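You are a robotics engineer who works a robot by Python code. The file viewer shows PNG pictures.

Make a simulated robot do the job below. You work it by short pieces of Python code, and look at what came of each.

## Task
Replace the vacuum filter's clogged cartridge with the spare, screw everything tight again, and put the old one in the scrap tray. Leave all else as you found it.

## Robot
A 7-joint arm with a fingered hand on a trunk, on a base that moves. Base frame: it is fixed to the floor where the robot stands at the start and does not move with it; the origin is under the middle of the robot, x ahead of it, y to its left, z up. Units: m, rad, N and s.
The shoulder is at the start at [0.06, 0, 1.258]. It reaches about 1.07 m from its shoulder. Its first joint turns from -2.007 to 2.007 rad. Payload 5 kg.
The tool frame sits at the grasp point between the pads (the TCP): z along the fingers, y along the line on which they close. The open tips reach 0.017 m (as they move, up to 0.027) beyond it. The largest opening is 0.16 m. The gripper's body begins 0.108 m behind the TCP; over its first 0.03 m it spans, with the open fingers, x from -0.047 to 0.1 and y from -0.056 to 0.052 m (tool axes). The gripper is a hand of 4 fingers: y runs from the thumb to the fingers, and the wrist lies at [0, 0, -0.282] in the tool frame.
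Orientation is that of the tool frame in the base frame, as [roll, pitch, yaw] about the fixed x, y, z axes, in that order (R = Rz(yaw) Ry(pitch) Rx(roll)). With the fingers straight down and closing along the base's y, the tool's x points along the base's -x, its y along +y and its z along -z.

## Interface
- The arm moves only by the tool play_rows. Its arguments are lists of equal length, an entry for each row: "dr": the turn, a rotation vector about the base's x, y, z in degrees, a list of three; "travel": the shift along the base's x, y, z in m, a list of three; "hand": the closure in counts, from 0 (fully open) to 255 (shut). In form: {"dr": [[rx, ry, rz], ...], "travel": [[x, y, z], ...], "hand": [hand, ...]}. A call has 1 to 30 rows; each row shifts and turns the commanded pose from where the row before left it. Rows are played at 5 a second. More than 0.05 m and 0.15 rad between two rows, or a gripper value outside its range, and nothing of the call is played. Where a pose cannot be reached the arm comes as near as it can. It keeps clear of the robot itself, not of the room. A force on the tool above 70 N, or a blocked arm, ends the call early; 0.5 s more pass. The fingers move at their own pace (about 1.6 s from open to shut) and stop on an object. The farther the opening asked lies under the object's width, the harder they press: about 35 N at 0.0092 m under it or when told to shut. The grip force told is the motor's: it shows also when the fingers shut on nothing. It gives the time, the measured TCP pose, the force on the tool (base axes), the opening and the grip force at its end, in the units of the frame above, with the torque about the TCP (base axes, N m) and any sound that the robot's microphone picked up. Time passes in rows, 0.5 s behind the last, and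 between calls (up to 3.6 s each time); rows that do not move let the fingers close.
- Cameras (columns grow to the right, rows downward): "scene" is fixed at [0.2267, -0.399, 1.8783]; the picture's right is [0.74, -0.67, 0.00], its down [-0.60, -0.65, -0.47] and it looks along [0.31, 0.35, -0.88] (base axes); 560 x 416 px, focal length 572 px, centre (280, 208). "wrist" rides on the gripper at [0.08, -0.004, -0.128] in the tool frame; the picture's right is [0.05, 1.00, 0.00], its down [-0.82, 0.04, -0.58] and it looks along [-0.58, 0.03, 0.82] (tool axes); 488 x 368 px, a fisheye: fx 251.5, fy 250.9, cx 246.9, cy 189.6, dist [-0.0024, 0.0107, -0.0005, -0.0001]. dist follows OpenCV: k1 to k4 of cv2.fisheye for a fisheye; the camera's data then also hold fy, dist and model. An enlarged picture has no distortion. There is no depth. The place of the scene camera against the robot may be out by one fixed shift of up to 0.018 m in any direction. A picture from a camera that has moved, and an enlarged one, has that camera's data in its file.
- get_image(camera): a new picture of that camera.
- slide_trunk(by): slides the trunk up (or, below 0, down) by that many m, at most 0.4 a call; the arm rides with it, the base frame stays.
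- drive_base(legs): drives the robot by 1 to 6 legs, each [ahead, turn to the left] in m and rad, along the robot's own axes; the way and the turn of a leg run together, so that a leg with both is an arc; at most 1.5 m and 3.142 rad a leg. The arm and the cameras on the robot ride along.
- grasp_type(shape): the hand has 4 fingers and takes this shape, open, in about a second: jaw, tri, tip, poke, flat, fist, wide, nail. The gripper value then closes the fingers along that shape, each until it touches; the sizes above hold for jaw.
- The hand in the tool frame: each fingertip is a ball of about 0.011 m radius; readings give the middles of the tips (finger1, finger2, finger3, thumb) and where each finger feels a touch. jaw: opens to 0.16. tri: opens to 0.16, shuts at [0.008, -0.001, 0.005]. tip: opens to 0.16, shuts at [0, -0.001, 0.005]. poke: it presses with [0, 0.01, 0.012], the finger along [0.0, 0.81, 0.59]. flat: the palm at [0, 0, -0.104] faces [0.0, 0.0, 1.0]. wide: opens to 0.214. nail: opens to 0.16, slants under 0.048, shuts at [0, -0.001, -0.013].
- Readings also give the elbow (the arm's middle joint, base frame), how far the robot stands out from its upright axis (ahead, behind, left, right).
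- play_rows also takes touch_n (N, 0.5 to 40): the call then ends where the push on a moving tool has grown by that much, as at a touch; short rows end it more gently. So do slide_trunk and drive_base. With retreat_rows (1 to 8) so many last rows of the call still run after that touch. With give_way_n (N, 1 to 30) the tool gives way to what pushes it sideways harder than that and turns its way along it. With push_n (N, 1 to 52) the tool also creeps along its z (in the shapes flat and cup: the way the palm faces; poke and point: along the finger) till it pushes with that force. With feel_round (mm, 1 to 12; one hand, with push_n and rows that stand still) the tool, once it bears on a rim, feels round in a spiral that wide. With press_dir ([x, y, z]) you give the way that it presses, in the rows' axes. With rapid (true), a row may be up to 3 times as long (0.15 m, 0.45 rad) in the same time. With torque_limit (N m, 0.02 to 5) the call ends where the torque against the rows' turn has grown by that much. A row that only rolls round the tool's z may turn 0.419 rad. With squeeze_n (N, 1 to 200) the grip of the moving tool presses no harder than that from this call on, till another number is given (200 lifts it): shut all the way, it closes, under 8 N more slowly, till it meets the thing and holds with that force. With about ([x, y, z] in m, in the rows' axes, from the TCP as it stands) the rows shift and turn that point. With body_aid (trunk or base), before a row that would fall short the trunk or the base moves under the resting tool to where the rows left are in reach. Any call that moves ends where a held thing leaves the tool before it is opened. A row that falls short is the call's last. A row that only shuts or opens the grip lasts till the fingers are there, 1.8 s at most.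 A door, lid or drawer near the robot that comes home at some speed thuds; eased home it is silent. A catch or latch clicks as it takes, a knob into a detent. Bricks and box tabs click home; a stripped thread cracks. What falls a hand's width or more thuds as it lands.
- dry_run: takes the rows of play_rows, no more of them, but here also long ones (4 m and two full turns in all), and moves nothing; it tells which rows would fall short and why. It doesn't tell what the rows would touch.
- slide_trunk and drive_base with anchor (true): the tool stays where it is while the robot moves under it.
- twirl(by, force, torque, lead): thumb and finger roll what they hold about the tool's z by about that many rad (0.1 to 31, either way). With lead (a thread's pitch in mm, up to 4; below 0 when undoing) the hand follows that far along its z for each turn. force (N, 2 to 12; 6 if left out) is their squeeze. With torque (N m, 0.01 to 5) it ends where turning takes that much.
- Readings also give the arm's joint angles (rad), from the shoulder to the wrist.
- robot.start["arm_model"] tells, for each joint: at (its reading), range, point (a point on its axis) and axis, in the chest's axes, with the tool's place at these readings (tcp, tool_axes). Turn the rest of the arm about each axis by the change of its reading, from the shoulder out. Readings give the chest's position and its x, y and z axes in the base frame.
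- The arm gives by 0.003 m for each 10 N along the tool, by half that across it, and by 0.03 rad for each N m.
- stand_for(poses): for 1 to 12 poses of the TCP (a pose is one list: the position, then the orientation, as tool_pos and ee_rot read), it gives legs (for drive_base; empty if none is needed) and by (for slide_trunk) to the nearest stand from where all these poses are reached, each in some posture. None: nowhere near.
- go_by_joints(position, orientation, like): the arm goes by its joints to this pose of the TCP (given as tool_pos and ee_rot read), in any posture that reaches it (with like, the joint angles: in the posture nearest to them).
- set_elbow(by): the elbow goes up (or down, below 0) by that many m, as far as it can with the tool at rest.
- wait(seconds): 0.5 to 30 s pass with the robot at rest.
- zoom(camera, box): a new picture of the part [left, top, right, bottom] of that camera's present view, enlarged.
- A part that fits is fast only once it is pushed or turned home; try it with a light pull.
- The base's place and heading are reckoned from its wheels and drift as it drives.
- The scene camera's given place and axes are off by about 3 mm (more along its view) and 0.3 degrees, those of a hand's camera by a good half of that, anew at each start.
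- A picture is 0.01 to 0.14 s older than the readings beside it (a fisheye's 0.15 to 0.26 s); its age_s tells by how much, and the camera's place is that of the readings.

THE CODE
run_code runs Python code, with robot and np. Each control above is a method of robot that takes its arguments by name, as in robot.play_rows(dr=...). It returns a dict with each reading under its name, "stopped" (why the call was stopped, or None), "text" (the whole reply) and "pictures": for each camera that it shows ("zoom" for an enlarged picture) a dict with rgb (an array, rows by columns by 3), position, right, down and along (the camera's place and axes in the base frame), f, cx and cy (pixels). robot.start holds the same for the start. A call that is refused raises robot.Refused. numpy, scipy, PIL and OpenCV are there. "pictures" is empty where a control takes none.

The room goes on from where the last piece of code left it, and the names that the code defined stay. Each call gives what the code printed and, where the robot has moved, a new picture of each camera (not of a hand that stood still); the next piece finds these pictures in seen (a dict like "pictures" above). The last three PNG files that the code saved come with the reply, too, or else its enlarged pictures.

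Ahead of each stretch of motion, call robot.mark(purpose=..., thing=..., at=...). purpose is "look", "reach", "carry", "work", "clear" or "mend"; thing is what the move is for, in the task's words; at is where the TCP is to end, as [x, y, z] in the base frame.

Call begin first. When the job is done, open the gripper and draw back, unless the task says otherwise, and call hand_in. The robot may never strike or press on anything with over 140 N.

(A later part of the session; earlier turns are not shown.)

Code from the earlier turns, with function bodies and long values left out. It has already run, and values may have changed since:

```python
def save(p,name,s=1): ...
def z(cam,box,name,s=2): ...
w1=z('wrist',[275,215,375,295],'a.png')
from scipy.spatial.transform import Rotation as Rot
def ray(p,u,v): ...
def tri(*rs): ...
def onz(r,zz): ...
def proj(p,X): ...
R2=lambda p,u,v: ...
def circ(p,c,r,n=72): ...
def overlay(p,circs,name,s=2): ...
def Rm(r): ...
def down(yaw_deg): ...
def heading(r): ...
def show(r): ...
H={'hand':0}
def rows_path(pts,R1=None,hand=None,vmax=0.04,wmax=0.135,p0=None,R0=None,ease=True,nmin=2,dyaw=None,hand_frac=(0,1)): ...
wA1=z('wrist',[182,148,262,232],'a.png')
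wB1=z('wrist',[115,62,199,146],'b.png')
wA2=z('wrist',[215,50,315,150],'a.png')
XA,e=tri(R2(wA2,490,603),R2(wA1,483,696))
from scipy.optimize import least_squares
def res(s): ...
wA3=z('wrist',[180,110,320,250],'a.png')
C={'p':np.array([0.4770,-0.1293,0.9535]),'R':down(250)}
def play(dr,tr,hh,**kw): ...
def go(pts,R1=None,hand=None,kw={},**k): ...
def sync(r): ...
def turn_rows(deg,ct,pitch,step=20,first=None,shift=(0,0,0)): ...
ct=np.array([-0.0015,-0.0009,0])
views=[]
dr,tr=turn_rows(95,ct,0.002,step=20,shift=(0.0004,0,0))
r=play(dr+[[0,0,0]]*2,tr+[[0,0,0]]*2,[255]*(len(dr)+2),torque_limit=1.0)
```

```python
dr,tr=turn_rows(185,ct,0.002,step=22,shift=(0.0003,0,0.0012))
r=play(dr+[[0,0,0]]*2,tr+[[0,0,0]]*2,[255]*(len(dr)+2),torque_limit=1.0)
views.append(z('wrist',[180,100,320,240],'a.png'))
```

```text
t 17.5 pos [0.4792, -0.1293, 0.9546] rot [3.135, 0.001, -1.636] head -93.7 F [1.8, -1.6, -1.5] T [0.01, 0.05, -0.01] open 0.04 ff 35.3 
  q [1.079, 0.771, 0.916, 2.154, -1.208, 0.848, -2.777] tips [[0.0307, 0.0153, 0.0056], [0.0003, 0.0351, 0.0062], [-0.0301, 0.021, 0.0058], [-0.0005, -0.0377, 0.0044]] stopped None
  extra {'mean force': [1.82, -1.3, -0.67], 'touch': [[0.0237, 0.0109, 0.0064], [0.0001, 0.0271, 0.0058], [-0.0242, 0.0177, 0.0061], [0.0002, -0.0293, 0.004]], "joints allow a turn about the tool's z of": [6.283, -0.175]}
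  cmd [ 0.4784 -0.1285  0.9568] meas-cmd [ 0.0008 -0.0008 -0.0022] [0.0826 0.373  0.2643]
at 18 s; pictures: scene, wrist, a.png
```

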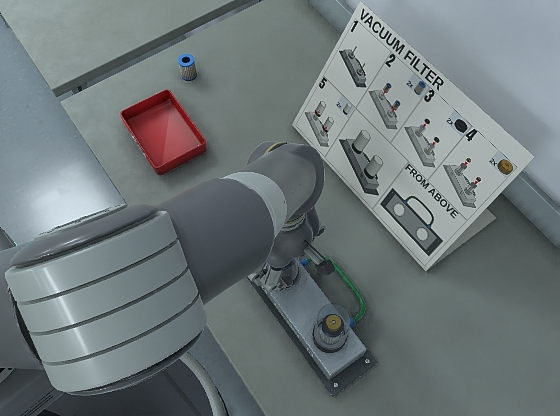

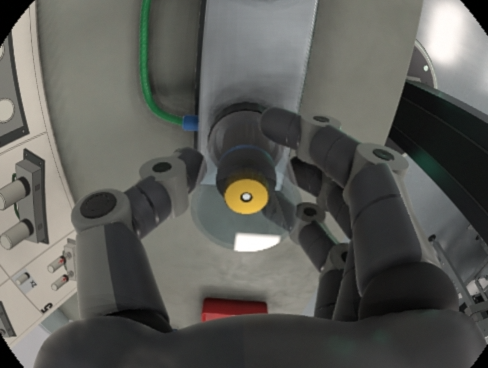

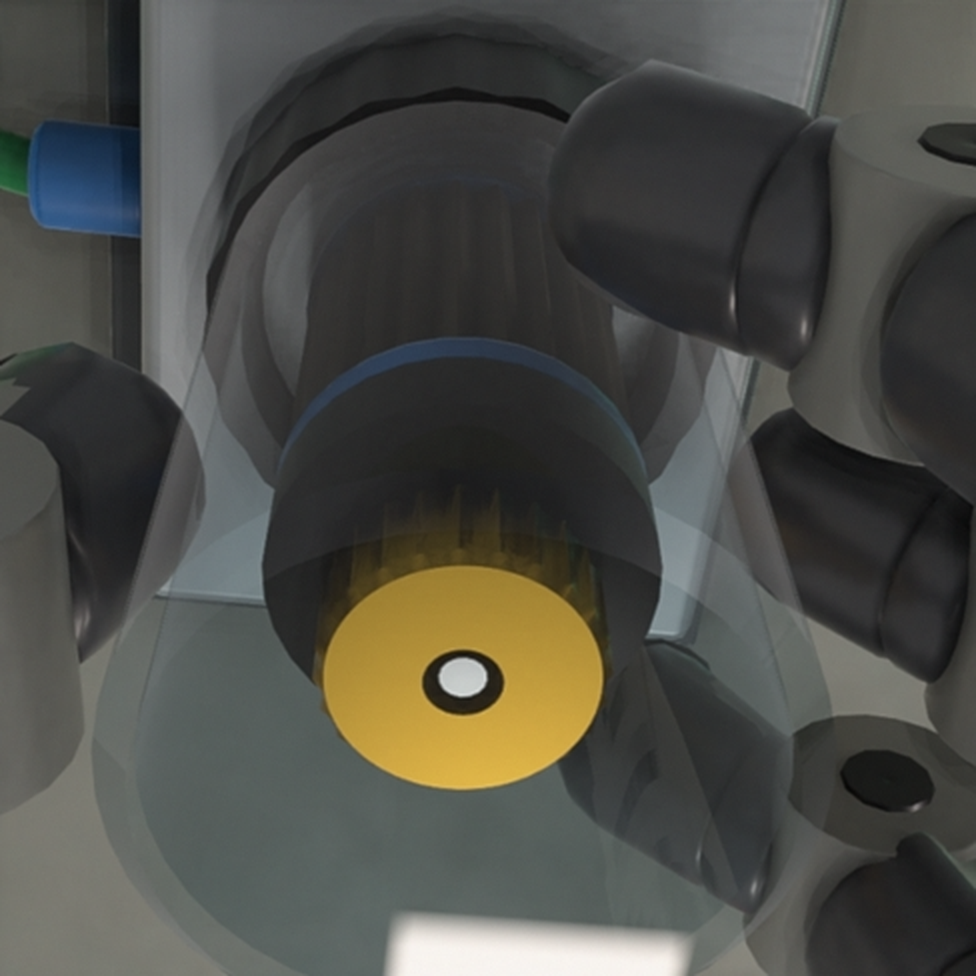

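```python
r=play([[0,0,0]]*4,[[0,0,0.0015]]*2+[[0,0,0]]*2,[255]*4,touch_n=6)
```

```text
t 18.5 pos [0.4792, -0.1293, 0.9546] rot [3.137, 0.0, -1.639] head -93.9 F [1.4, -1.2, -1.6] T [0.03, 0.08, 0.02] open 0.04 ff 35.3 
  q [1.079, 0.771, 0.916, 2.154, -1.206, 0.846, -2.775] tips [[0.0307, 0.0153, 0.0056], [0.0003, 0.0351, 0.0062], [-0.0301, 0.021, 0.0058], [-0.0005, -0.0377, 0.0044]] stopped stopped in row 2: the force on the tool changed by as much as was asked; the commanded pose now lies on the row's line, as far along as the tool got
  extra {'touch': [[0.0235, 0.011, 0.0062], [-0.0003, 0.0274, 0.0068], [-0.024, 0.0178, 0.0058], [0.0002, -0.0287, 0.0044]], "joints allow a turn about the tool's z of": [6.283, -0.175], 'stopped in row 2': "the force on the tool changed by as much as was asked; the commanded pose now lies on the row's line, as far along as the tool got"}
  cmd [ 0.4792 -0.1293  0.9546] meas-cmd [0. 0. 0.] [0. 0. 0.]
at 19 s; pictures: scene, wrist
```

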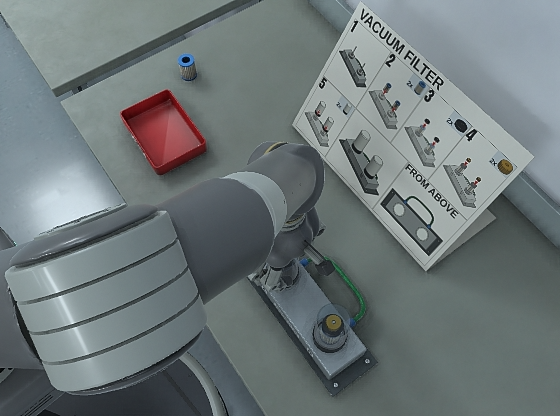

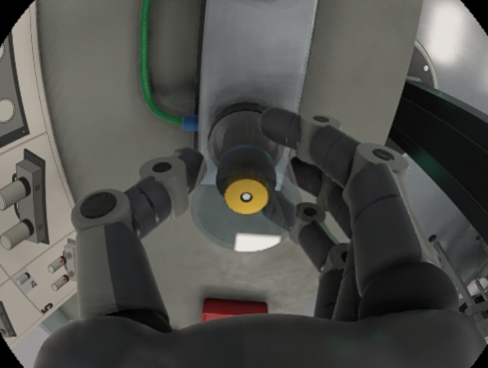

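```python
cal_obs=[(wA1,483,696),(wA2,490,603),(wA3,455,626),(views[0],461,693),(views[1],464,691),(views[2],462,682)]
CAL=np.zeros(6)
def fixcam(p,c=None):
    c=CAL if c is None else c
    M=np.c_[p['right'],p['down'],p['along']];U,_,Vt=np.linalg.svd(M);M=U@Vt
    q=dict(p);q['position']=p['position']+M@c[:3];M2=M@Rot.from_rotvec(c[3:]).as_matrix()
    q['right'],q['down'],q['along']=M2.T;return q
def res(x):
    out=[]
    for p,u,v in cal_obs:
        o,d=R2(fixcam(p,x[:6]),u,v);out+=list(np.cross(x[6:9]-o,d)/0.0004)
    for p,u,v in [(w1,461,687),(wB1,472,618)]:
        o,d=R2(fixcam(p,x[:6]),u,v);out+=list(np.cross(x[9:12]-o,d)/0.001)
    out.append((x[8]-x[11])/0.0003)
    return np.r_[out,x[:3]/0.0017,x[3:6]/0.003]
s=least_squares(res,np.r_[np.zeros(6),XA,0.46,-0.266,0.977]);print(s.x,np.round(s.fun,1))
CAL=s.x[:6]
```

```text
[-0.0006  0.0013  0.0009  0.0016  0.0014  0.0001  0.4784 -0.1269  0.9764
  0.4609 -0.2657  0.9764] [ 0.7 -0.9 -0.1 -0.2  0.7  0.2 -0.3  0.9  0.6  0.9  0.9 -0.5 -0.1 -0.6
  0.5 -1.5 -0.8 -0.6 -0.3  0.4 -0.1  0.2 -0.2  0.1  0.1 -0.3  0.8  0.5
  0.5  0.5  0. ]
at 19 s; pictures: none, as the robot has not moved
```

```python
AX=np.array([0.4790,-0.1270])
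C['p']=np.array([0.4784,-0.1285,0.9560]);C['R']=down(266)
Rend=down(250);pe=np.r_[AX,0.9550]-Rend.apply(ct)
dr,tr=turn_rows(-376,np.zeros(3),0,step=23.5,shift=pe-C['p'])
# rows that also shift may turn only 0.15 rad: keep the shift in a row of its own, together with the opening
n=len(dr)
r=play([[0,0,0]]+dr+[[0,0,0]]*2,[[0,0,0]]+[[0,0,0]]*n+[pe-C['p'],[0,0,0]],[122]*(n+1)+[150,255])
```

```text
t 25.0 pos [0.4768, -0.1273, 0.9554] rot [-3.141, 0.004, -1.911] head -109.5 F [-0.3, -0.5, -0.4] T [-0.02, -0.03, 0.01] open 0.0497 ff 0.0 
  q [-0.08, 0.567, -0.431, 2.162, 0.342, 0.585, 2.606] tips [[0.0297, 0.0269, 0.0062], [-0.0001, 0.0355, 0.006], [-0.0297, 0.0269, 0.0064], [0.0005, -0.0429, 0.004]] stopped None
  extra {'touch': [None, [-0.0016, 0.0265, 0.006], None, [-0.0008, -0.0314, 0.0047]], "joints allow a turn about the tool's z of": [1.571, -6.283]}
  cmd [ 0.4776 -0.1281  0.955 ] meas-cmd [-0.0008  0.0008  0.0004] [ 0.2042 -0.1094  0.5077]
at 25 s; pictures: scene, wrist
```

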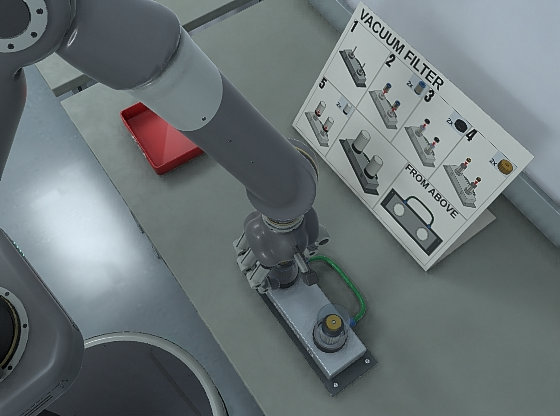

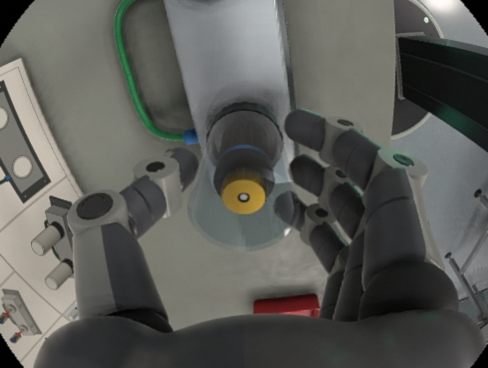

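```python
r=play([[0,0,0]]*4,[[0.0005,0,0]]+[[0,0,0]]*3,[255]*4)
def centre(r):
    f=np.array(r['fingertips'])[:3,:2]
    A=2*np.array([f[0]-f[1],f[2]-f[1]]);b=np.array([f[0]@f[0]-f[1]@f[1],f[2]@f[2]-f[1]@f[1]])
    return np.r_[np.linalg.solve(A,b),0]
print(centre(r))
tot=376
if r['finger_force']>25:
    z0=r['tool_pos'][2]
    dr,tr=turn_rows(95,ct,0.002,step=20,shift=(0,0,0.003))
    r=play(dr+[[0,0,0]]*2,tr+[[0,0,0]]*2,[255]*(len(dr)+2),torque_limit=1.0);tot+=95
    print('rise',r['tool_pos'][2]-z0)
```

```text
t 26.8 pos [0.4775, -0.128, 0.9541] rot [3.137, 0.005, -1.908] head -109.3 F [-0.9, 0.3, -2.8] T [0.01, 0.11, 0.05] open 0.0416 ff 35.1 
  q [-0.082, 0.571, -0.433, 2.157, 0.337, 0.592, 2.606] tips [[0.03, 0.017, 0.0061], [-0.0002, 0.0353, 0.0062], [-0.0301, 0.02, 0.0058], [0.0002, -0.0387, 0.0039]] stopped None
  extra {'mean force': [-1.55, -0.13, -0.08], 'touch': [[0.0231, 0.0138, 0.0064], [-0.0016, 0.0282, 0.006], [-0.0249, 0.0153, 0.0055], [-0.0005, -0.0293, 0.0042]], "joints allow a turn about the tool's z of": [1.571, -6.283]}
  cmd [ 0.4781 -0.1281  0.955 ] meas-cmd [-0.0006  0.0001 -0.0009] [0.3583 0.1514 0.6803]
[-0.001 -0.     0.   ]
t 28.5 pos [0.4805, -0.1295, 0.9548] rot [3.137, 0.003, -0.251] head -14.4 F [-2.9, -1.8, -11.2] T [-0.19, -0.02, -0.04] open 0.0412 ff 35.6 
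  q [0.267, 0.527, -0.03, 2.15, -0.115, 0.541, 1.372] tips [[0.03, 0.017, 0.0061], [-0.0002, 0.0353, 0.0062], [-0.0301, 0.0209, 0.0074], [0.0002, -0.0387, 0.0039]] stopped None
  extra {'mean force': [-1.8, -2.4, -11.79], 'touch': [[0.0232, 0.014, 0.006], [-0.0021, 0.0278, 0.0061], [-0.0248, 0.0147, 0.0062], [0.0004, -0.0296, 0.0042]], "joints allow a turn about the tool's z of": [3.316, -5.061]}
  cmd [ 0.4807 -0.1283  0.9585] meas-cmd [-0.0002 -0.0012 -0.0037] [-0.2109  0.233   0.6192]
rise 0.0007000000000000339
at 29 s; pictures: scene, wrist
```

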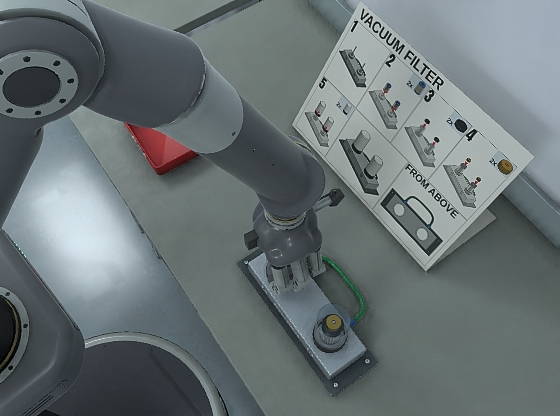

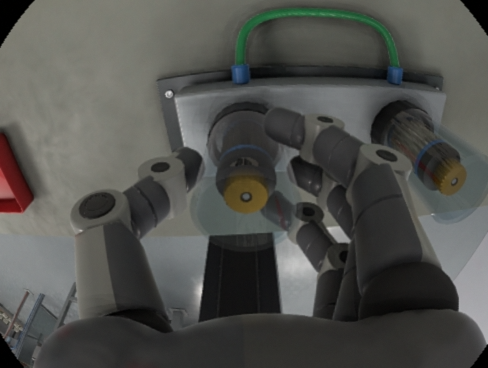

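```python
ct=np.array([-0.001,-0.0003,0])
for i in range(3):
    dr,tr=turn_rows(92,ct,0.002,step=20,shift=(0,0,-0.0015 if i==0 else 0))
    r=play(dr+[[0,0,0]]*2,tr+[[0,0,0]]*2,[255]*(len(dr)+2),torque_limit=1.0);tot+=92
    print('total',tot,'rise',r['tool_pos'][2]-z0)
    if r['stopped'] or r['mean force'][2]>-2.0: break
pz=z('wrist',[180,70,320,210],'a.png')
```

```text
t 30.2 pos [0.4815, -0.126, 0.9544] rot [3.141, -0.001, 1.356] head 77.7 F [-1.2, 3.2, -7.3] T [-0.01, -0.13, -0.04] open 0.041 ff 35.3 
  q [0.6, 0.552, 0.349, 2.155, -0.534, 0.567, 0.117] tips [[0.03, 0.017, 0.0061], [-0.0002, 0.0353, 0.0062], [-0.0294, 0.0199, 0.0061], [0.0002, -0.0387, 0.0039]] stopped None
  extra {'mean force': [-0.37, 3.27, -7.08], 'touch': [[0.0233, 0.0134, 0.0063], [-0.0021, 0.0264, 0.0055], [-0.0252, 0.015, 0.0058], [-0.0004, -0.0294, 0.0038]], "joints allow a turn about the tool's z of": [4.887, -3.491]}
  cmd [ 0.4803 -0.1268  0.9575] meas-cmd [ 0.0012  0.0008 -0.0031] [ 0.0485 -0.0457  0.6931]
total 563 rise 0.000300000000000078
t 32.1 pos [0.479, -0.1266, 0.956] rot [3.139, -0.002, 2.962] head 169.7 F [-3.8, 3.7, -6.4] T [0.23, -0.03, -0.01] open 0.0409 ff 34.7 
  q [0.883, 0.637, 0.675, 2.161, -0.911, 0.679, -1.229] tips [[0.03, 0.017, 0.0061], [-0.0002, 0.0353, 0.0062], [-0.0294, 0.0199, 0.0061], [0.0002, -0.0387, 0.0039]] stopped None
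  extra {'mean force': [-2.69, 4.19, -7.11], 'touch': [[0.0235, 0.0137, 0.0061], [-0.0025, 0.0275, 0.0061], [-0.0247, 0.014, 0.006], [0.0001, -0.0298, 0.0041]], "joints allow a turn about the tool's z of": [6.283, -1.92]}
  cmd [ 0.4789 -0.1272  0.958 ] meas-cmd [ 0.0001  0.0006 -0.002 ] [0.1672 0.0852 0.7099]
total 655 rise 0.0019000000000000128
t 33.7 pos [0.4781, -0.1279, 0.9567] rot [3.135, 0.003, -1.719] head -98.5 F [-1.9, 1.5, -9.6] T [0.05, 0.08, -0.07] open 0.0405 ff 35.0 
  q [1.07, 0.757, 0.906, 2.152, -1.178, 0.841, -2.716] tips [[0.03, 0.017, 0.0061], [-0.0002, 0.0353, 0.0062], [-0.0303, 0.0205, 0.0077], [0.0002, -0.0387, 0.0039]] stopped None
  extra {'mean force': [-4.23, 1.69, -10.07], 'touch': [[0.0229, 0.0152, 0.0062], [-0.0022, 0.0273, 0.006], [-0.0247, 0.0154, 0.0071], [0.0009, -0.0304, 0.0041]], "joints allow a turn about the tool's z of": [6.283, -0.349]}
  cmd [ 0.4794 -0.1286  0.9586] meas-cmd [-0.0013  0.0007 -0.0019] [0.2273 0.3472 0.5091]
total 747 rise 0.0026000000000000467
at 34 s; pictures: scene, wrist, a.png
```

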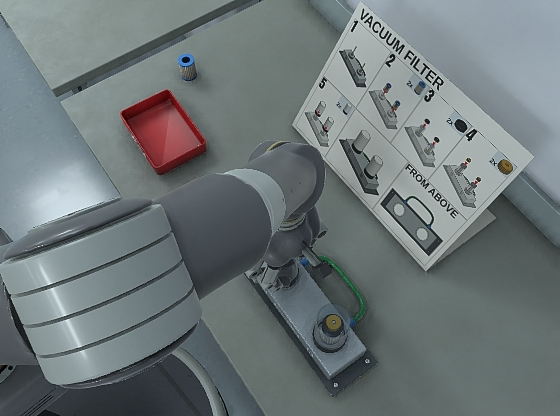

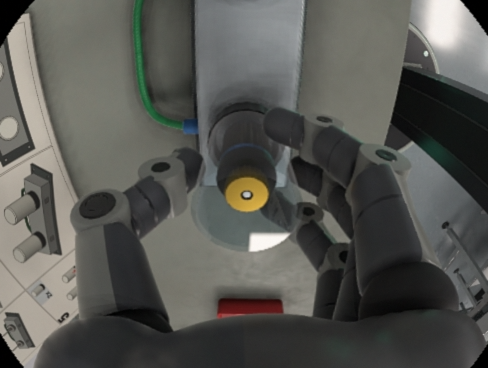

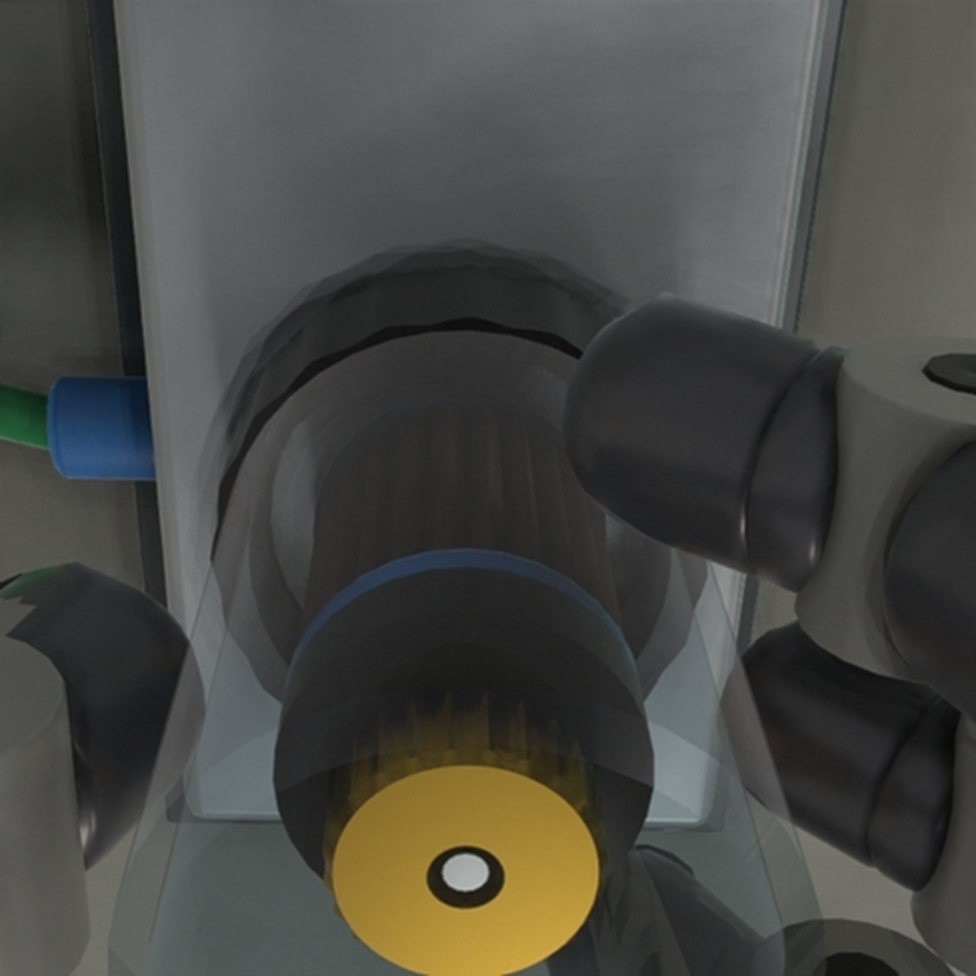

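```python
def rewind(deg,pe,hopen=122,regrip=True):
    dr,tr=turn_rows(deg,np.zeros(3),0,step=23.5);n=len(dr)
    d=np.array(pe)-C['p']
    return play([[0,0,0]]*2+dr+[[0,0,0]]*5,[[0,0,min(d[2],0)],[0,0,0]]+[[0,0,0]]*n+[[d[0],d[1],max(d[2],0)]]+[[0,0,0]]*4,[H['hand'],hopen]+[hopen]*n+[150]+[255]*4)
AX=np.array([0.4788,-0.1271])
r=rewind(-371,np.r_[AX,0.9560]-down(250).apply(ct))
print(centre(r))
```

```text
t 41.9 pos [0.4791, -0.1281, 0.9557] rot [3.138, 0.003, -1.917] head -109.8 F [4.1, 0.5, -0.3] T [0.04, -0.02, -0.05] open 0.0416 ff 34.8 
  q [-0.073, 0.564, -0.419, 2.159, 0.321, 0.588, 2.63] tips [[0.03, 0.017, 0.0061], [-0.0002, 0.0353, 0.0062], [-0.03, 0.0204, 0.0053], [0.0006, -0.0379, 0.003]] stopped None
  extra {'mean force': [0.26, -0.15, 0.18], 'touch': [[0.0242, 0.0131, 0.006], [0.0008, 0.0266, 0.0063], [-0.0229, 0.017, 0.0066], [-0.001, -0.0291, 0.0032]], "joints allow a turn about the tool's z of": [1.571, -6.283]}
  cmd [ 0.4782 -0.1279  0.956 ] meas-cmd [ 0.0009 -0.0002 -0.0003] [0.2317 0.135  0.1643]
[-0.0011 -0.0002  0.    ]
at 42 s; pictures: scene, wrist
```

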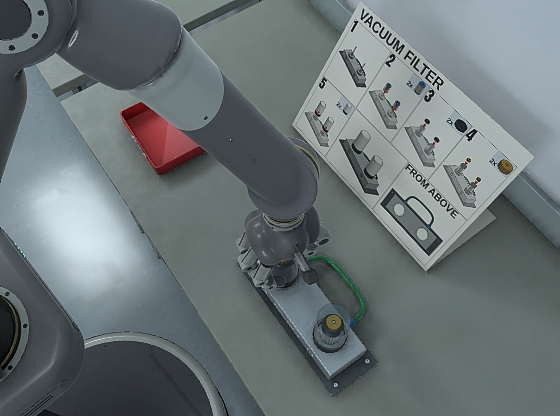

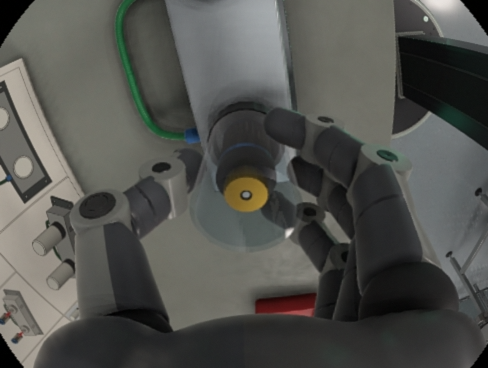

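```python
z0=r['tool_pos'][2]
for i in range(4):
    dr,tr=turn_rows(93,ct,0.002,step=20,shift=(0,0,0.0017 if i==0 else 0))
    r=play(dr+[[0,0,0]]*2,tr+[[0,0,0]]*2,[255]*(len(dr)+2),torque_limit=1.0);tot+=93
    print('total',tot,'rise',r['tool_pos'][2]-z0)
    if r['stopped'] or r['mean force'][2]>-2.0: break
pz=z('wrist',[180,70,320,210],'a.png')
```

```text
t 43.6 pos [0.4804, -0.1274, 0.9563] rot [3.137, -0.002, -0.288] head -16.5 F [1.5, -0.9, -1.1] T [-0.11, -0.03, -0.02] open 0.0409 ff 35.2 
  q [0.274, 0.522, -0.021, 2.157, -0.12, 0.532, 1.417] tips [[0.03, 0.017, 0.0061], [-0.0002, 0.0353, 0.0062], [-0.03, 0.0204, 0.0053], [0.0006, -0.0379, 0.003]] stopped None
  extra {'mean force': [2.19, -0.86, -1.51], 'touch': [[0.0237, 0.0132, 0.0063], [0.0015, 0.027, 0.0054], [-0.023, 0.0176, 0.0057], [-0.0008, -0.0288, 0.0027]], "joints allow a turn about the tool's z of": [3.316, -5.236]}
  cmd [ 0.4797 -0.1277  0.9582] meas-cmd [ 0.0007  0.0003 -0.0019] [-0.285  -0.0339  0.4986]
total 840 rise 0.0006000000000000449
at 44 s; pictures: scene, wrist, a.png
```

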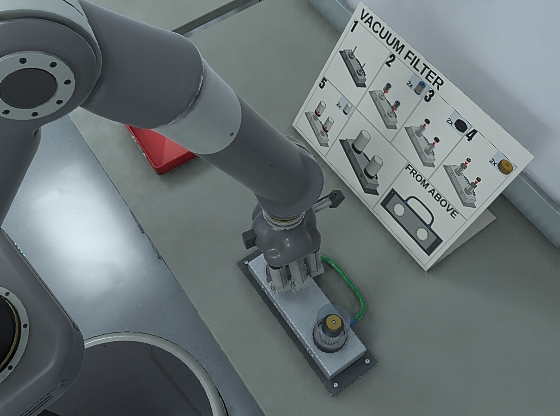

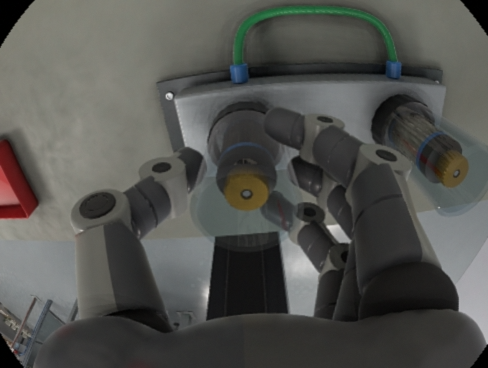

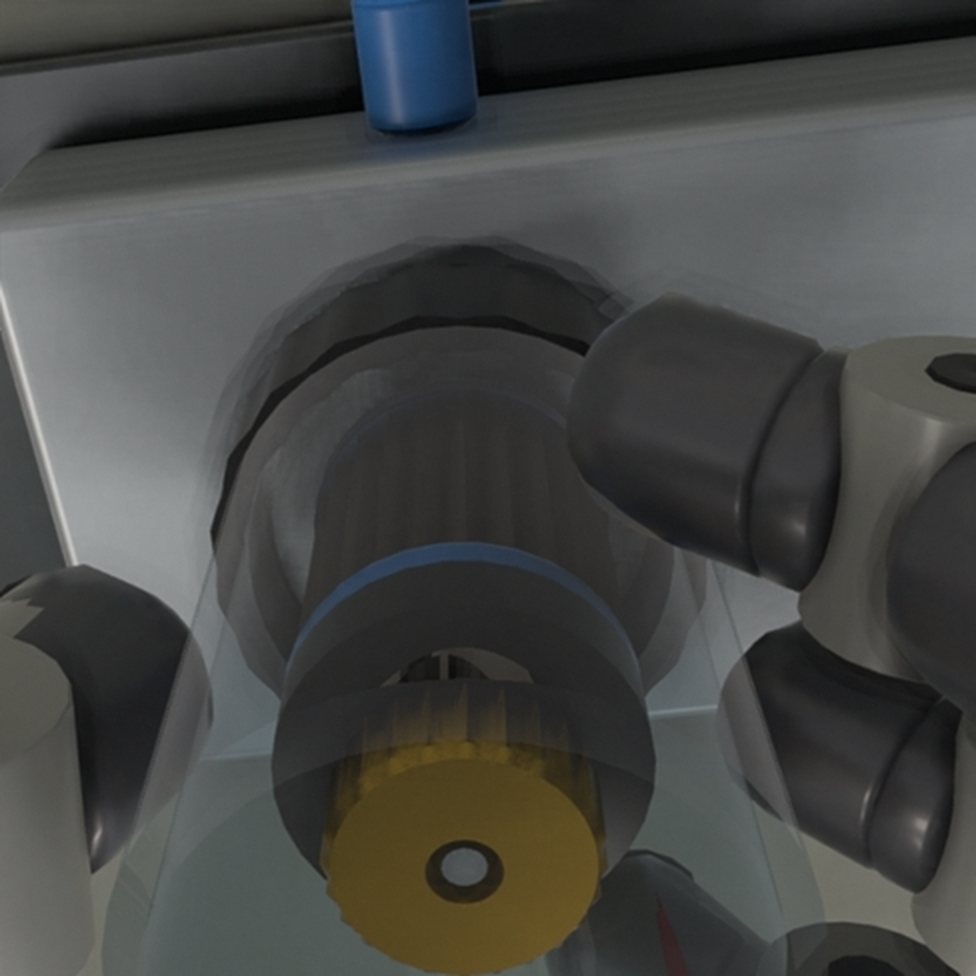

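```python
for i in range(3):
    dr,tr=turn_rows(93,ct,0.002,step=20,shift=(0,0,0.0015 if i==0 else 0))
    r=play(dr+[[0,0,0]]*2,tr+[[0,0,0]]*2,[255]*(len(dr)+2),torque_limit=1.0);tot+=93
    print('total',tot,'rise',r['tool_pos'][2]-z0)
    if r['stopped'] or r['mean force'][2]>-2.0: break
pz=z('wrist',[180,70,320,210],'a.png')
```

```text
t 45.5 pos [0.4799, -0.1262, 0.9574] rot [3.139, -0.002, 1.331] head 76.3 F [2.4, -1.1, -8.0] T [-0.04, -0.19, 0.0] open 0.0408 ff 34.8 
  q [0.607, 0.548, 0.356, 2.159, -0.539, 0.569, 0.143] tips [[0.03, 0.017, 0.0061], [0.0004, 0.0361, 0.0062], [-0.0301, 0.0212, 0.0065], [0.0006, -0.0379, 0.003]] stopped None
  extra {'mean force': [1.62, -1.16, -7.47], 'touch': [[0.0244, 0.0129, 0.0056], [0.0013, 0.0281, 0.0063], [-0.0237, 0.017, 0.0056], [-0.0003, -0.0282, 0.0034]], "joints allow a turn about the tool's z of": [4.887, -3.491]}
  cmd [ 0.4793 -0.1262  0.9602] meas-cmd [ 0.0006  0.     -0.0028] [ 0.0756 -0.1717  0.2605]
total 933 rise 0.0017000000000000348
t 47.1 pos [0.48, -0.1259, 0.9572] rot [3.14, 0.0, 2.958] head 169.5 F [1.5, -1.4, -7.8] T [0.14, -0.05, 0.01] open 0.0404 ff 35.3 
  q [0.89, 0.637, 0.684, 2.159, -0.913, 0.686, -1.23] tips [[0.03, 0.017, 0.0061], [-0.0001, 0.0341, 0.006], [-0.0297, 0.0198, 0.0064], [0.0006, -0.0379, 0.003]] stopped None
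  extra {'mean force': [1.22, -1.26, -7.16], 'touch': [[0.0242, 0.0133, 0.0061], [0.0014, 0.0282, 0.006], [-0.0224, 0.0169, 0.0059], [-0.0014, -0.0292, 0.0025]], "joints allow a turn about the tool's z of": [6.283, -1.92]}
  cmd [ 0.4779 -0.1266  0.9607] meas-cmd [ 0.0021  0.0007 -0.0035] [ 0.0896 -0.017   0.4809]
total 1026 rise 0.0015000000000000568
t 48.9 pos [0.4792, -0.1279, 0.9599] rot [3.141, 0.004, -1.703] head -97.6 F [0.1, 0.3, -0.5] T [0.0, 0.0, 0.02] open 0.0404 ff 35.1 
  q [1.091, 0.763, 0.93, 2.157, -1.196, 0.85, -2.721] tips [[0.03, 0.017, 0.0061], [-0.0001, 0.0341, 0.006], [-0.0297, 0.0198, 0.0064], [0.0006, -0.0379, 0.003]] stopped None
  extra {'mean force': [-0.19, -0.26, -1.21], 'touch': [[0.0237, 0.0128, 0.0055], [0.0011, 0.0274, 0.0057], [-0.0229, 0.0166, 0.0062], [-0.0014, -0.0288, 0.0037]], "joints allow a turn about the tool's z of": [6.283, -0.349]}
  cmd [ 0.4784 -0.128   0.9613] meas-cmd [ 0.0008  0.0001 -0.0014] [0.2317 0.0026 0.4254]
total 1119 rise 0.0041999999999999815
at 49 s; pictures: scene, wrist, a.png
```

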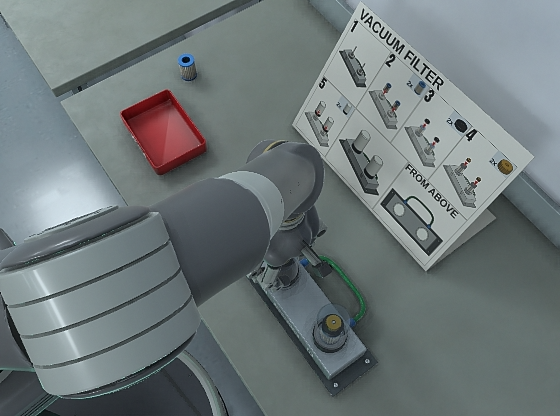

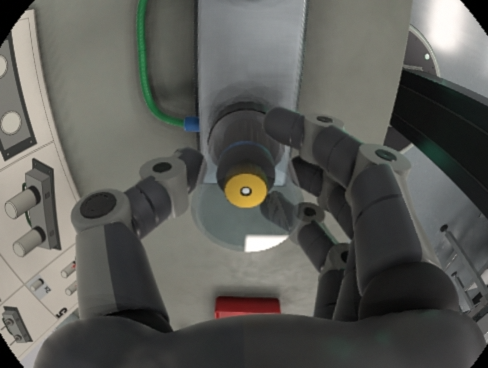

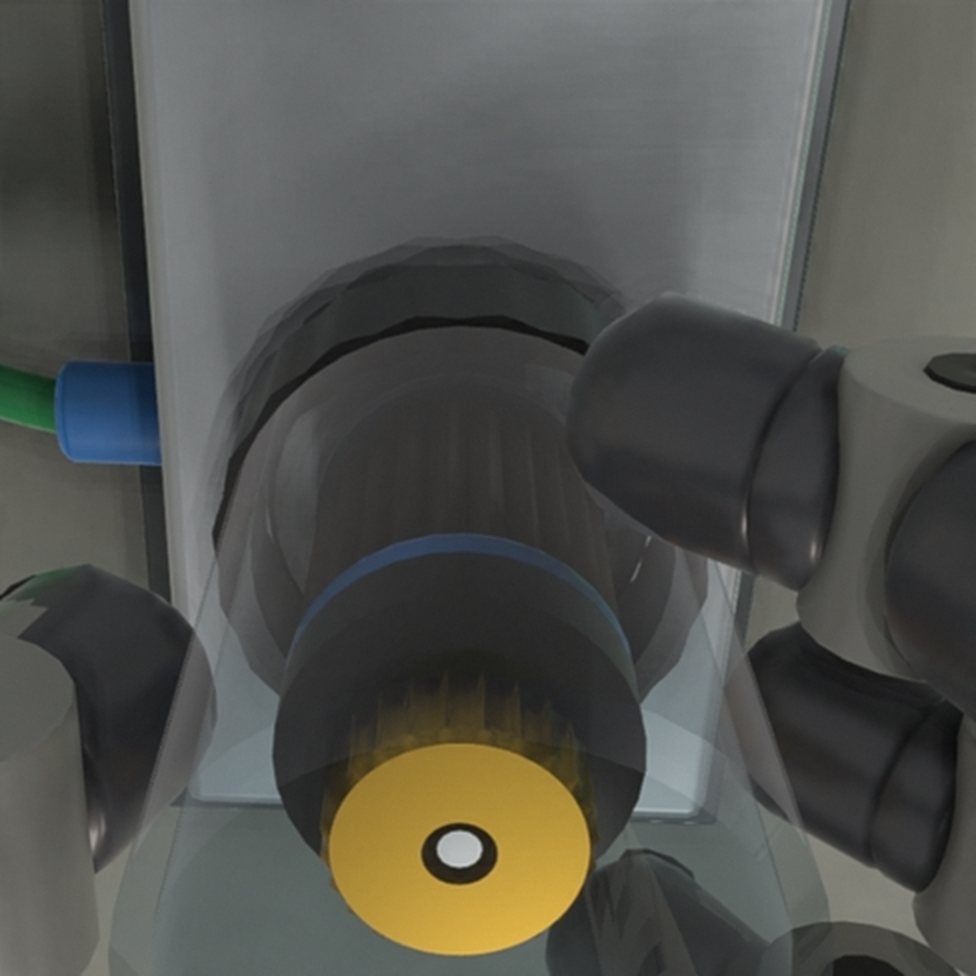

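```python
bowl_off=dict(p=C['p'].copy(),meas=np.array(r['tool_pos']),R=C['R'])
BOWL=np.array([0.615,0.01])
robot.mark(purpose='carry',thing='bowl (set aside)',at=[*BOWL,0.905])
r=play([[0,0,0]]*3,[[0,0,0.004]]*3,[255]*3,touch_n=8)
if not r['stopped']:
    x,y=C['p'][:2]
    r=go([[x,y,1.06]],vmax=0.025,ease=False)
    pz=z('wrist',[170,40,330,200],'a.png')
```

```text
t 50.0 pos [0.4787, -0.1284, 0.9723] rot [-3.141, 0.002, -1.705] head -97.7 F [0.5, -0.5, -0.6] T [0.0, -0.01, -0.01] open 0.0402 ff 34.8 
  q [1.11, 0.738, 0.958, 2.159, -1.168, 0.871, -2.747] tips [[0.03, 0.017, 0.0061], [0.0003, 0.0369, 0.0065], [-0.0297, 0.0198, 0.0064], [0.0005, -0.0364, 0.0034]] stopped None
  extra {'touch': [[0.0239, 0.0125, 0.006], [0.0005, 0.0282, 0.0055], [-0.0245, 0.0153, 0.0062], [-0.0005, -0.0278, 0.0048]], "joints allow a turn about the tool's z of": [6.283, -0.349]}
  cmd [ 0.4784 -0.128   0.9733] meas-cmd [ 0.0003 -0.0004 -0.001 ] [ 0.1089 -0.0493  0.3107]
4 rows
t 51.2 pos [0.4791, -0.1268, 1.0606] rot [-3.141, 0.002, -1.705] head -97.7 F [-0.2, -0.2, -1.1] T [0.03, -0.02, 0.02] open 0.0402 ff 34.8 
  q [1.258, 0.588, 1.152, 2.133, -0.988, 1.031, -2.96] tips [[0.03, 0.017, 0.0061], [0.0003, 0.0369, 0.0065], [-0.0297, 0.0198, 0.0064], [0.0005, -0.0364, 0.0034]] stopped None
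  extra {'touch': [[0.0235, 0.0129, 0.0057], [0.0, 0.0283, 0.0061], [-0.0244, 0.0162, 0.0059], [0.0004, -0.0282, 0.0043]], "joints allow a turn about the tool's z of": [6.283, -0.175]}
  cmd [ 0.4784 -0.128   1.06  ] meas-cmd [0.0007 0.0012 0.0006] [ 0.1089 -0.0493  0.3107]
at 51 s; pictures: scene, wrist, a.png
```

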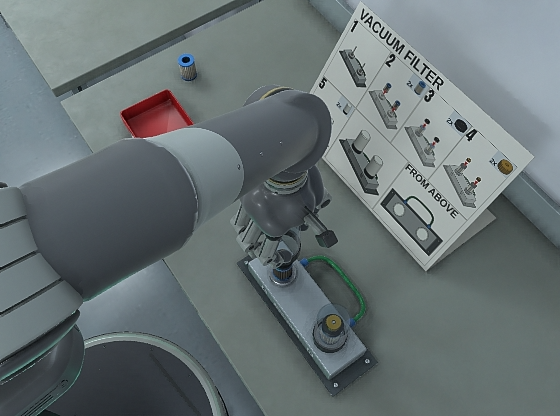

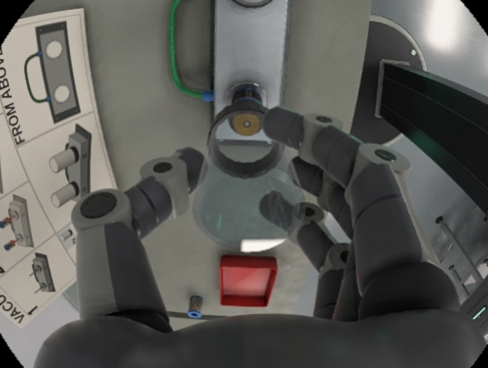

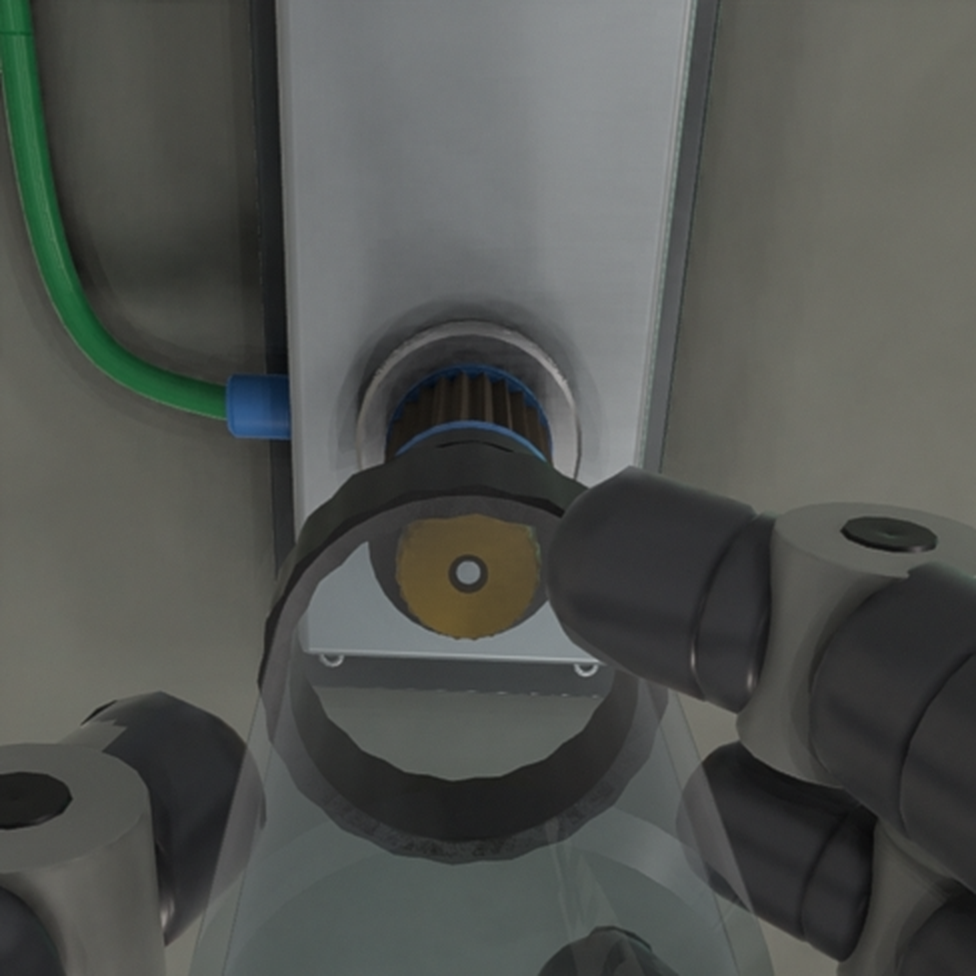

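```python
bowl_ref=pz
wS2=z('wrist',[165,280,235,335],'b.png')
r=go([[0.575,-0.03,1.05],[*BOWL,0.985],[*BOWL,0.918]],dyaw=-82,vmax=0.035)
r=play([[0,0,0]]*10,[[0,0,-0.0025]]*10,[255]*10,touch_n=3)
```

```text
13 rows
t 54.4 pos [0.6161, 0.0106, 0.9176] rot [3.137, 0.003, -3.137] head -179.7 F [-0.5, 0.1, -1.0] T [0.03, -0.01, 0.0] open 0.0401 ff 35.3 
  q [0.475, 0.915, 0.651, 1.758, -1.007, 0.869, -1.215] tips [[0.03, 0.017, 0.0061], [0.0002, 0.034, 0.0063], [-0.0297, 0.0198, 0.0064], [0.0005, -0.0364, 0.0034]] stopped None
  extra {'touch': [[0.0246, 0.0127, 0.0057], [0.0005, 0.0277, 0.0064], [-0.0237, 0.016, 0.0062], [0.0005, -0.0287, 0.0043]], "joints allow a turn about the tool's z of": [5.934, -1.92]}
  cmd [0.615 0.01  0.918] meas-cmd [ 0.0011  0.0006 -0.0004] [ 0.2635 -0.1713  0.2635]
t 55.9 pos [0.6152, 0.0101, 0.9117] rot [3.137, 0.003, -3.136] head -179.7 F [0.1, -0.5, 1.9] T [0.0, 0.01, -0.01] open 0.0401 ff 35.4 
  q [0.469, 0.923, 0.644, 1.758, -1.011, 0.855, -1.208] tips [[0.0301, 0.016, 0.0061], [0.0002, 0.034, 0.0063], [-0.0297, 0.0198, 0.0064], [0.0005, -0.0364, 0.0034]] stopped stopped in row 5: the force on the tool changed by as much as was asked; the commanded pose now lies on the row's line, as far along as the tool got
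  extra {'touch': [[0.024, 0.0132, 0.0058], [0.0008, 0.028, 0.0063], [-0.0238, 0.0164, 0.0062], [0.0004, -0.0282, 0.0035]], "joints allow a turn about the tool's z of": [5.934, -1.92], 'stopped in row 5': "the force on the tool changed by as much as was asked; the commanded pose now lies on the row's line, as far along as the tool got"}
  cmd [0.6152 0.0101 0.9117] meas-cmd [0. 0. 0.] [0. 0. 0.]
at 56 s; pictures: scene, wrist, b.png
```

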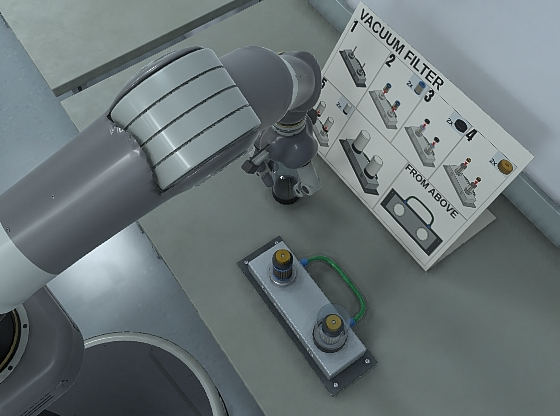

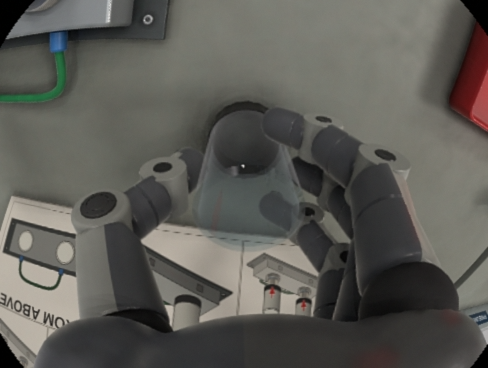

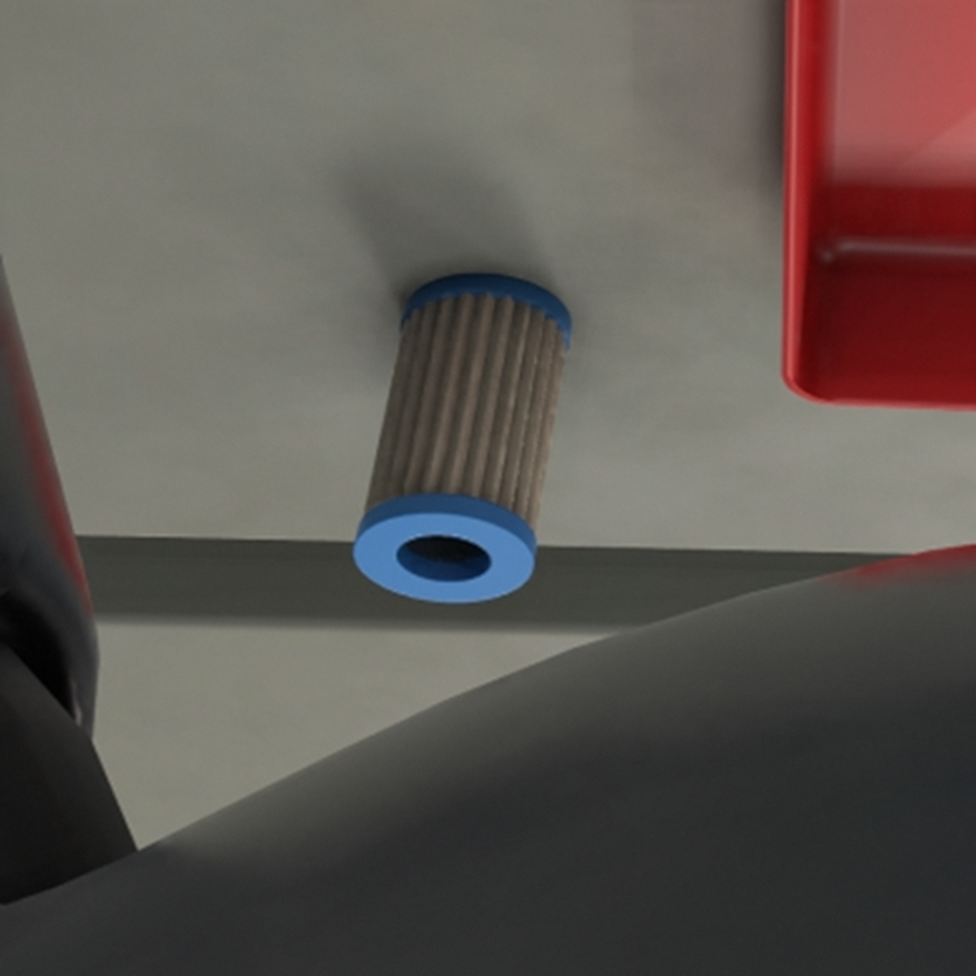

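```python
bowl_set=dict(p=np.array(r['tool_pos']),R=Rm(r),ct=centre(r));print(bowl_set['ct'])
C['p']=np.array([0.615,0.01,0.9117]);C['R']=down(180)
robot.mark(purpose='clear',thing='bowl',at=[*BOWL,0.99])
r=play([[0,0,0]],[[0,0,0]],[115])
robot.mark(purpose='reach',thing='brass nut',at=[*AX,0.978])
r=go([[*BOWL,1.0],[0.56,-0.05,1.035],[*AX,1.03]],dyaw=-98,hand=0,vmax=0.035,hand_frac=(0.3,1))
r=robot.grasp_type(shape='tip');show(r);H['hand']=0
pn1=z('wrist',[200,70,300,170],'a.png')
```

```text
[-0.0011 -0.0019  0.    ]
t 57.5 pos [0.6152, 0.0102, 0.9115] rot [3.137, 0.003, -3.136] head -179.7 F [0.1, 0.5, -1.2] T [0.02, -0.02, 0.01] open 0.089 ff 0.0 
  q [0.469, 0.923, 0.642, 1.758, -1.011, 0.857, -1.206] tips [[0.0298, 0.055, 0.0061], [0.0, 0.0549, 0.006], [-0.0296, 0.0548, 0.0058], [-0.0004, -0.057, 0.0043]] stopped None
  extra {'mean force': [-0.14, -0.22, 0.44], "joints allow a turn about the tool's z of": [5.934, -1.92]}
  cmd [0.615  0.01   0.9117] meas-cmd [ 0.0002  0.0002 -0.0002] [ 0.2636 -0.1712  0.3208]
15 rows
t 60.9 pos [0.4776, -0.1275, 1.0307] rot [3.137, 0.0, 1.439] head 82.4 F [0.5, -0.5, 0.0] T [0.04, -0.02, -0.02] open 0.1601 ff 0.2 
  q [0.719, 0.396, 0.476, 2.155, -0.49, 0.752, -0.101] tips [[0.0297, 0.0909, 0.0053], [-0.0002, 0.0915, 0.007], [-0.0294, 0.0905, 0.0062], [0.0004, -0.0913, 0.004]] stopped None
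  extra {"joints allow a turn about the tool's z of": [5.411, -3.316]}
  cmd [ 0.4788 -0.1271  1.03  ] meas-cmd [-0.0012 -0.0004  0.0007] [-0.0356 -0.2607  0.4486]
t 61.8 pos [0.4778, -0.1273, 1.0306] rot [3.138, 0.0, 1.44] head 82.5 F [0.6, 0.5, 0.0] T [0.02, 0.0, -0.03] open 0.1601 ff 0.1 
  q [0.717, 0.396, 0.475, 2.154, -0.492, 0.754, -0.101] tips [[0.0299, 0.1208, -0.0122], [-0.0002, 0.0915, 0.007], [-0.0298, 0.123, -0.0128], [-0.0005, -0.092, 0.0045]] stopped None
at 62 s; pictures: scene, wrist, a.png
```

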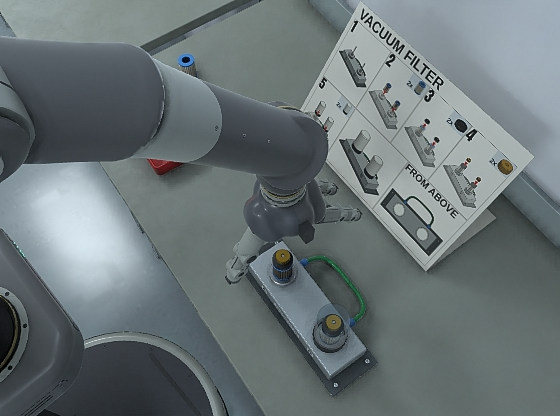

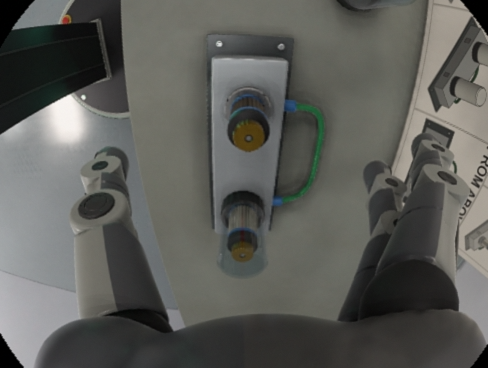

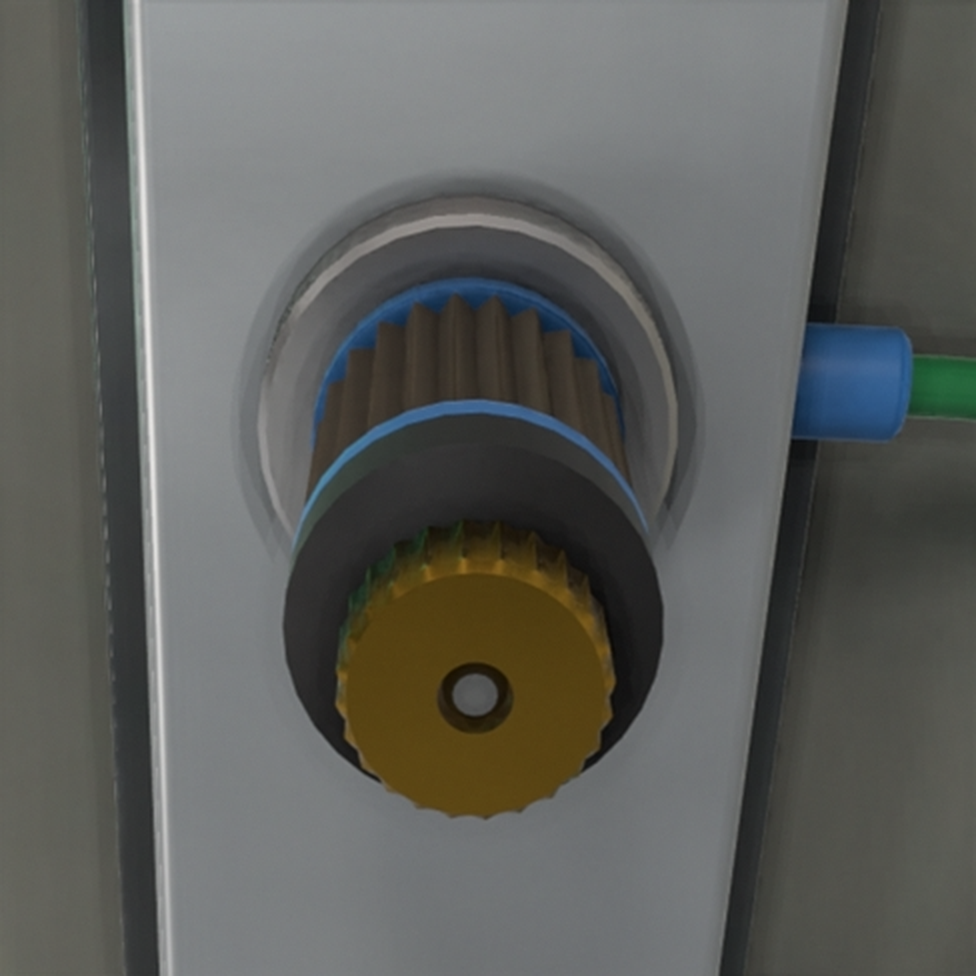

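```python
print(onz(R2(fixcam(pn1),476,697),0.9764))
cal_obs.append((pn1,476,697));cal_obs.append((bowl_ref,468,573))
s=least_squares(res,s.x);print(s.x);CAL=s.x[:6]
AX=s.x[6:8].copy();ZN=s.x[8]
Rn=down(82)
pt=np.r_[AX,ZN+0.0005]-Rn.apply([0,-0.001,0])
r=go([pt+[0.0005,0,0]],hand=190,vmax=0.012,hand_frac=(0,0.85))
pn2=z('wrist',[190,110,310,230],'a.png')
```

```text
[ 0.4784 -0.1265  0.9764]
[-0.0006  0.0011  0.0008  0.0021  0.001  -0.0009  0.4783 -0.1267  0.976
  0.4609 -0.2658  0.9759]
7 rows
t 63.7 pos [0.4793, -0.1269, 0.9761] rot [3.138, 0.0, 1.44] head 82.5 F [0.7, 0.3, 0.6] T [0.06, -0.02, 0.02] open 0.0613 ff 0.2 
  q [0.649, 0.508, 0.401, 2.161, -0.541, 0.62, 0.009] tips [[0.0307, 0.1239, -0.0145], [-0.0004, 0.0336, 0.0066], [-0.0294, 0.1248, -0.0143], [0.0, -0.0497, 0.0039]] stopped None
  extra {"joints allow a turn about the tool's z of": [5.061, -3.491]}
  cmd [ 0.4798 -0.1269  0.9765] meas-cmd [-0.0005 -0.     -0.0004] [-0.0277 -0.204   0.5059]
at 64 s; pictures: scene, wrist, a.png
```

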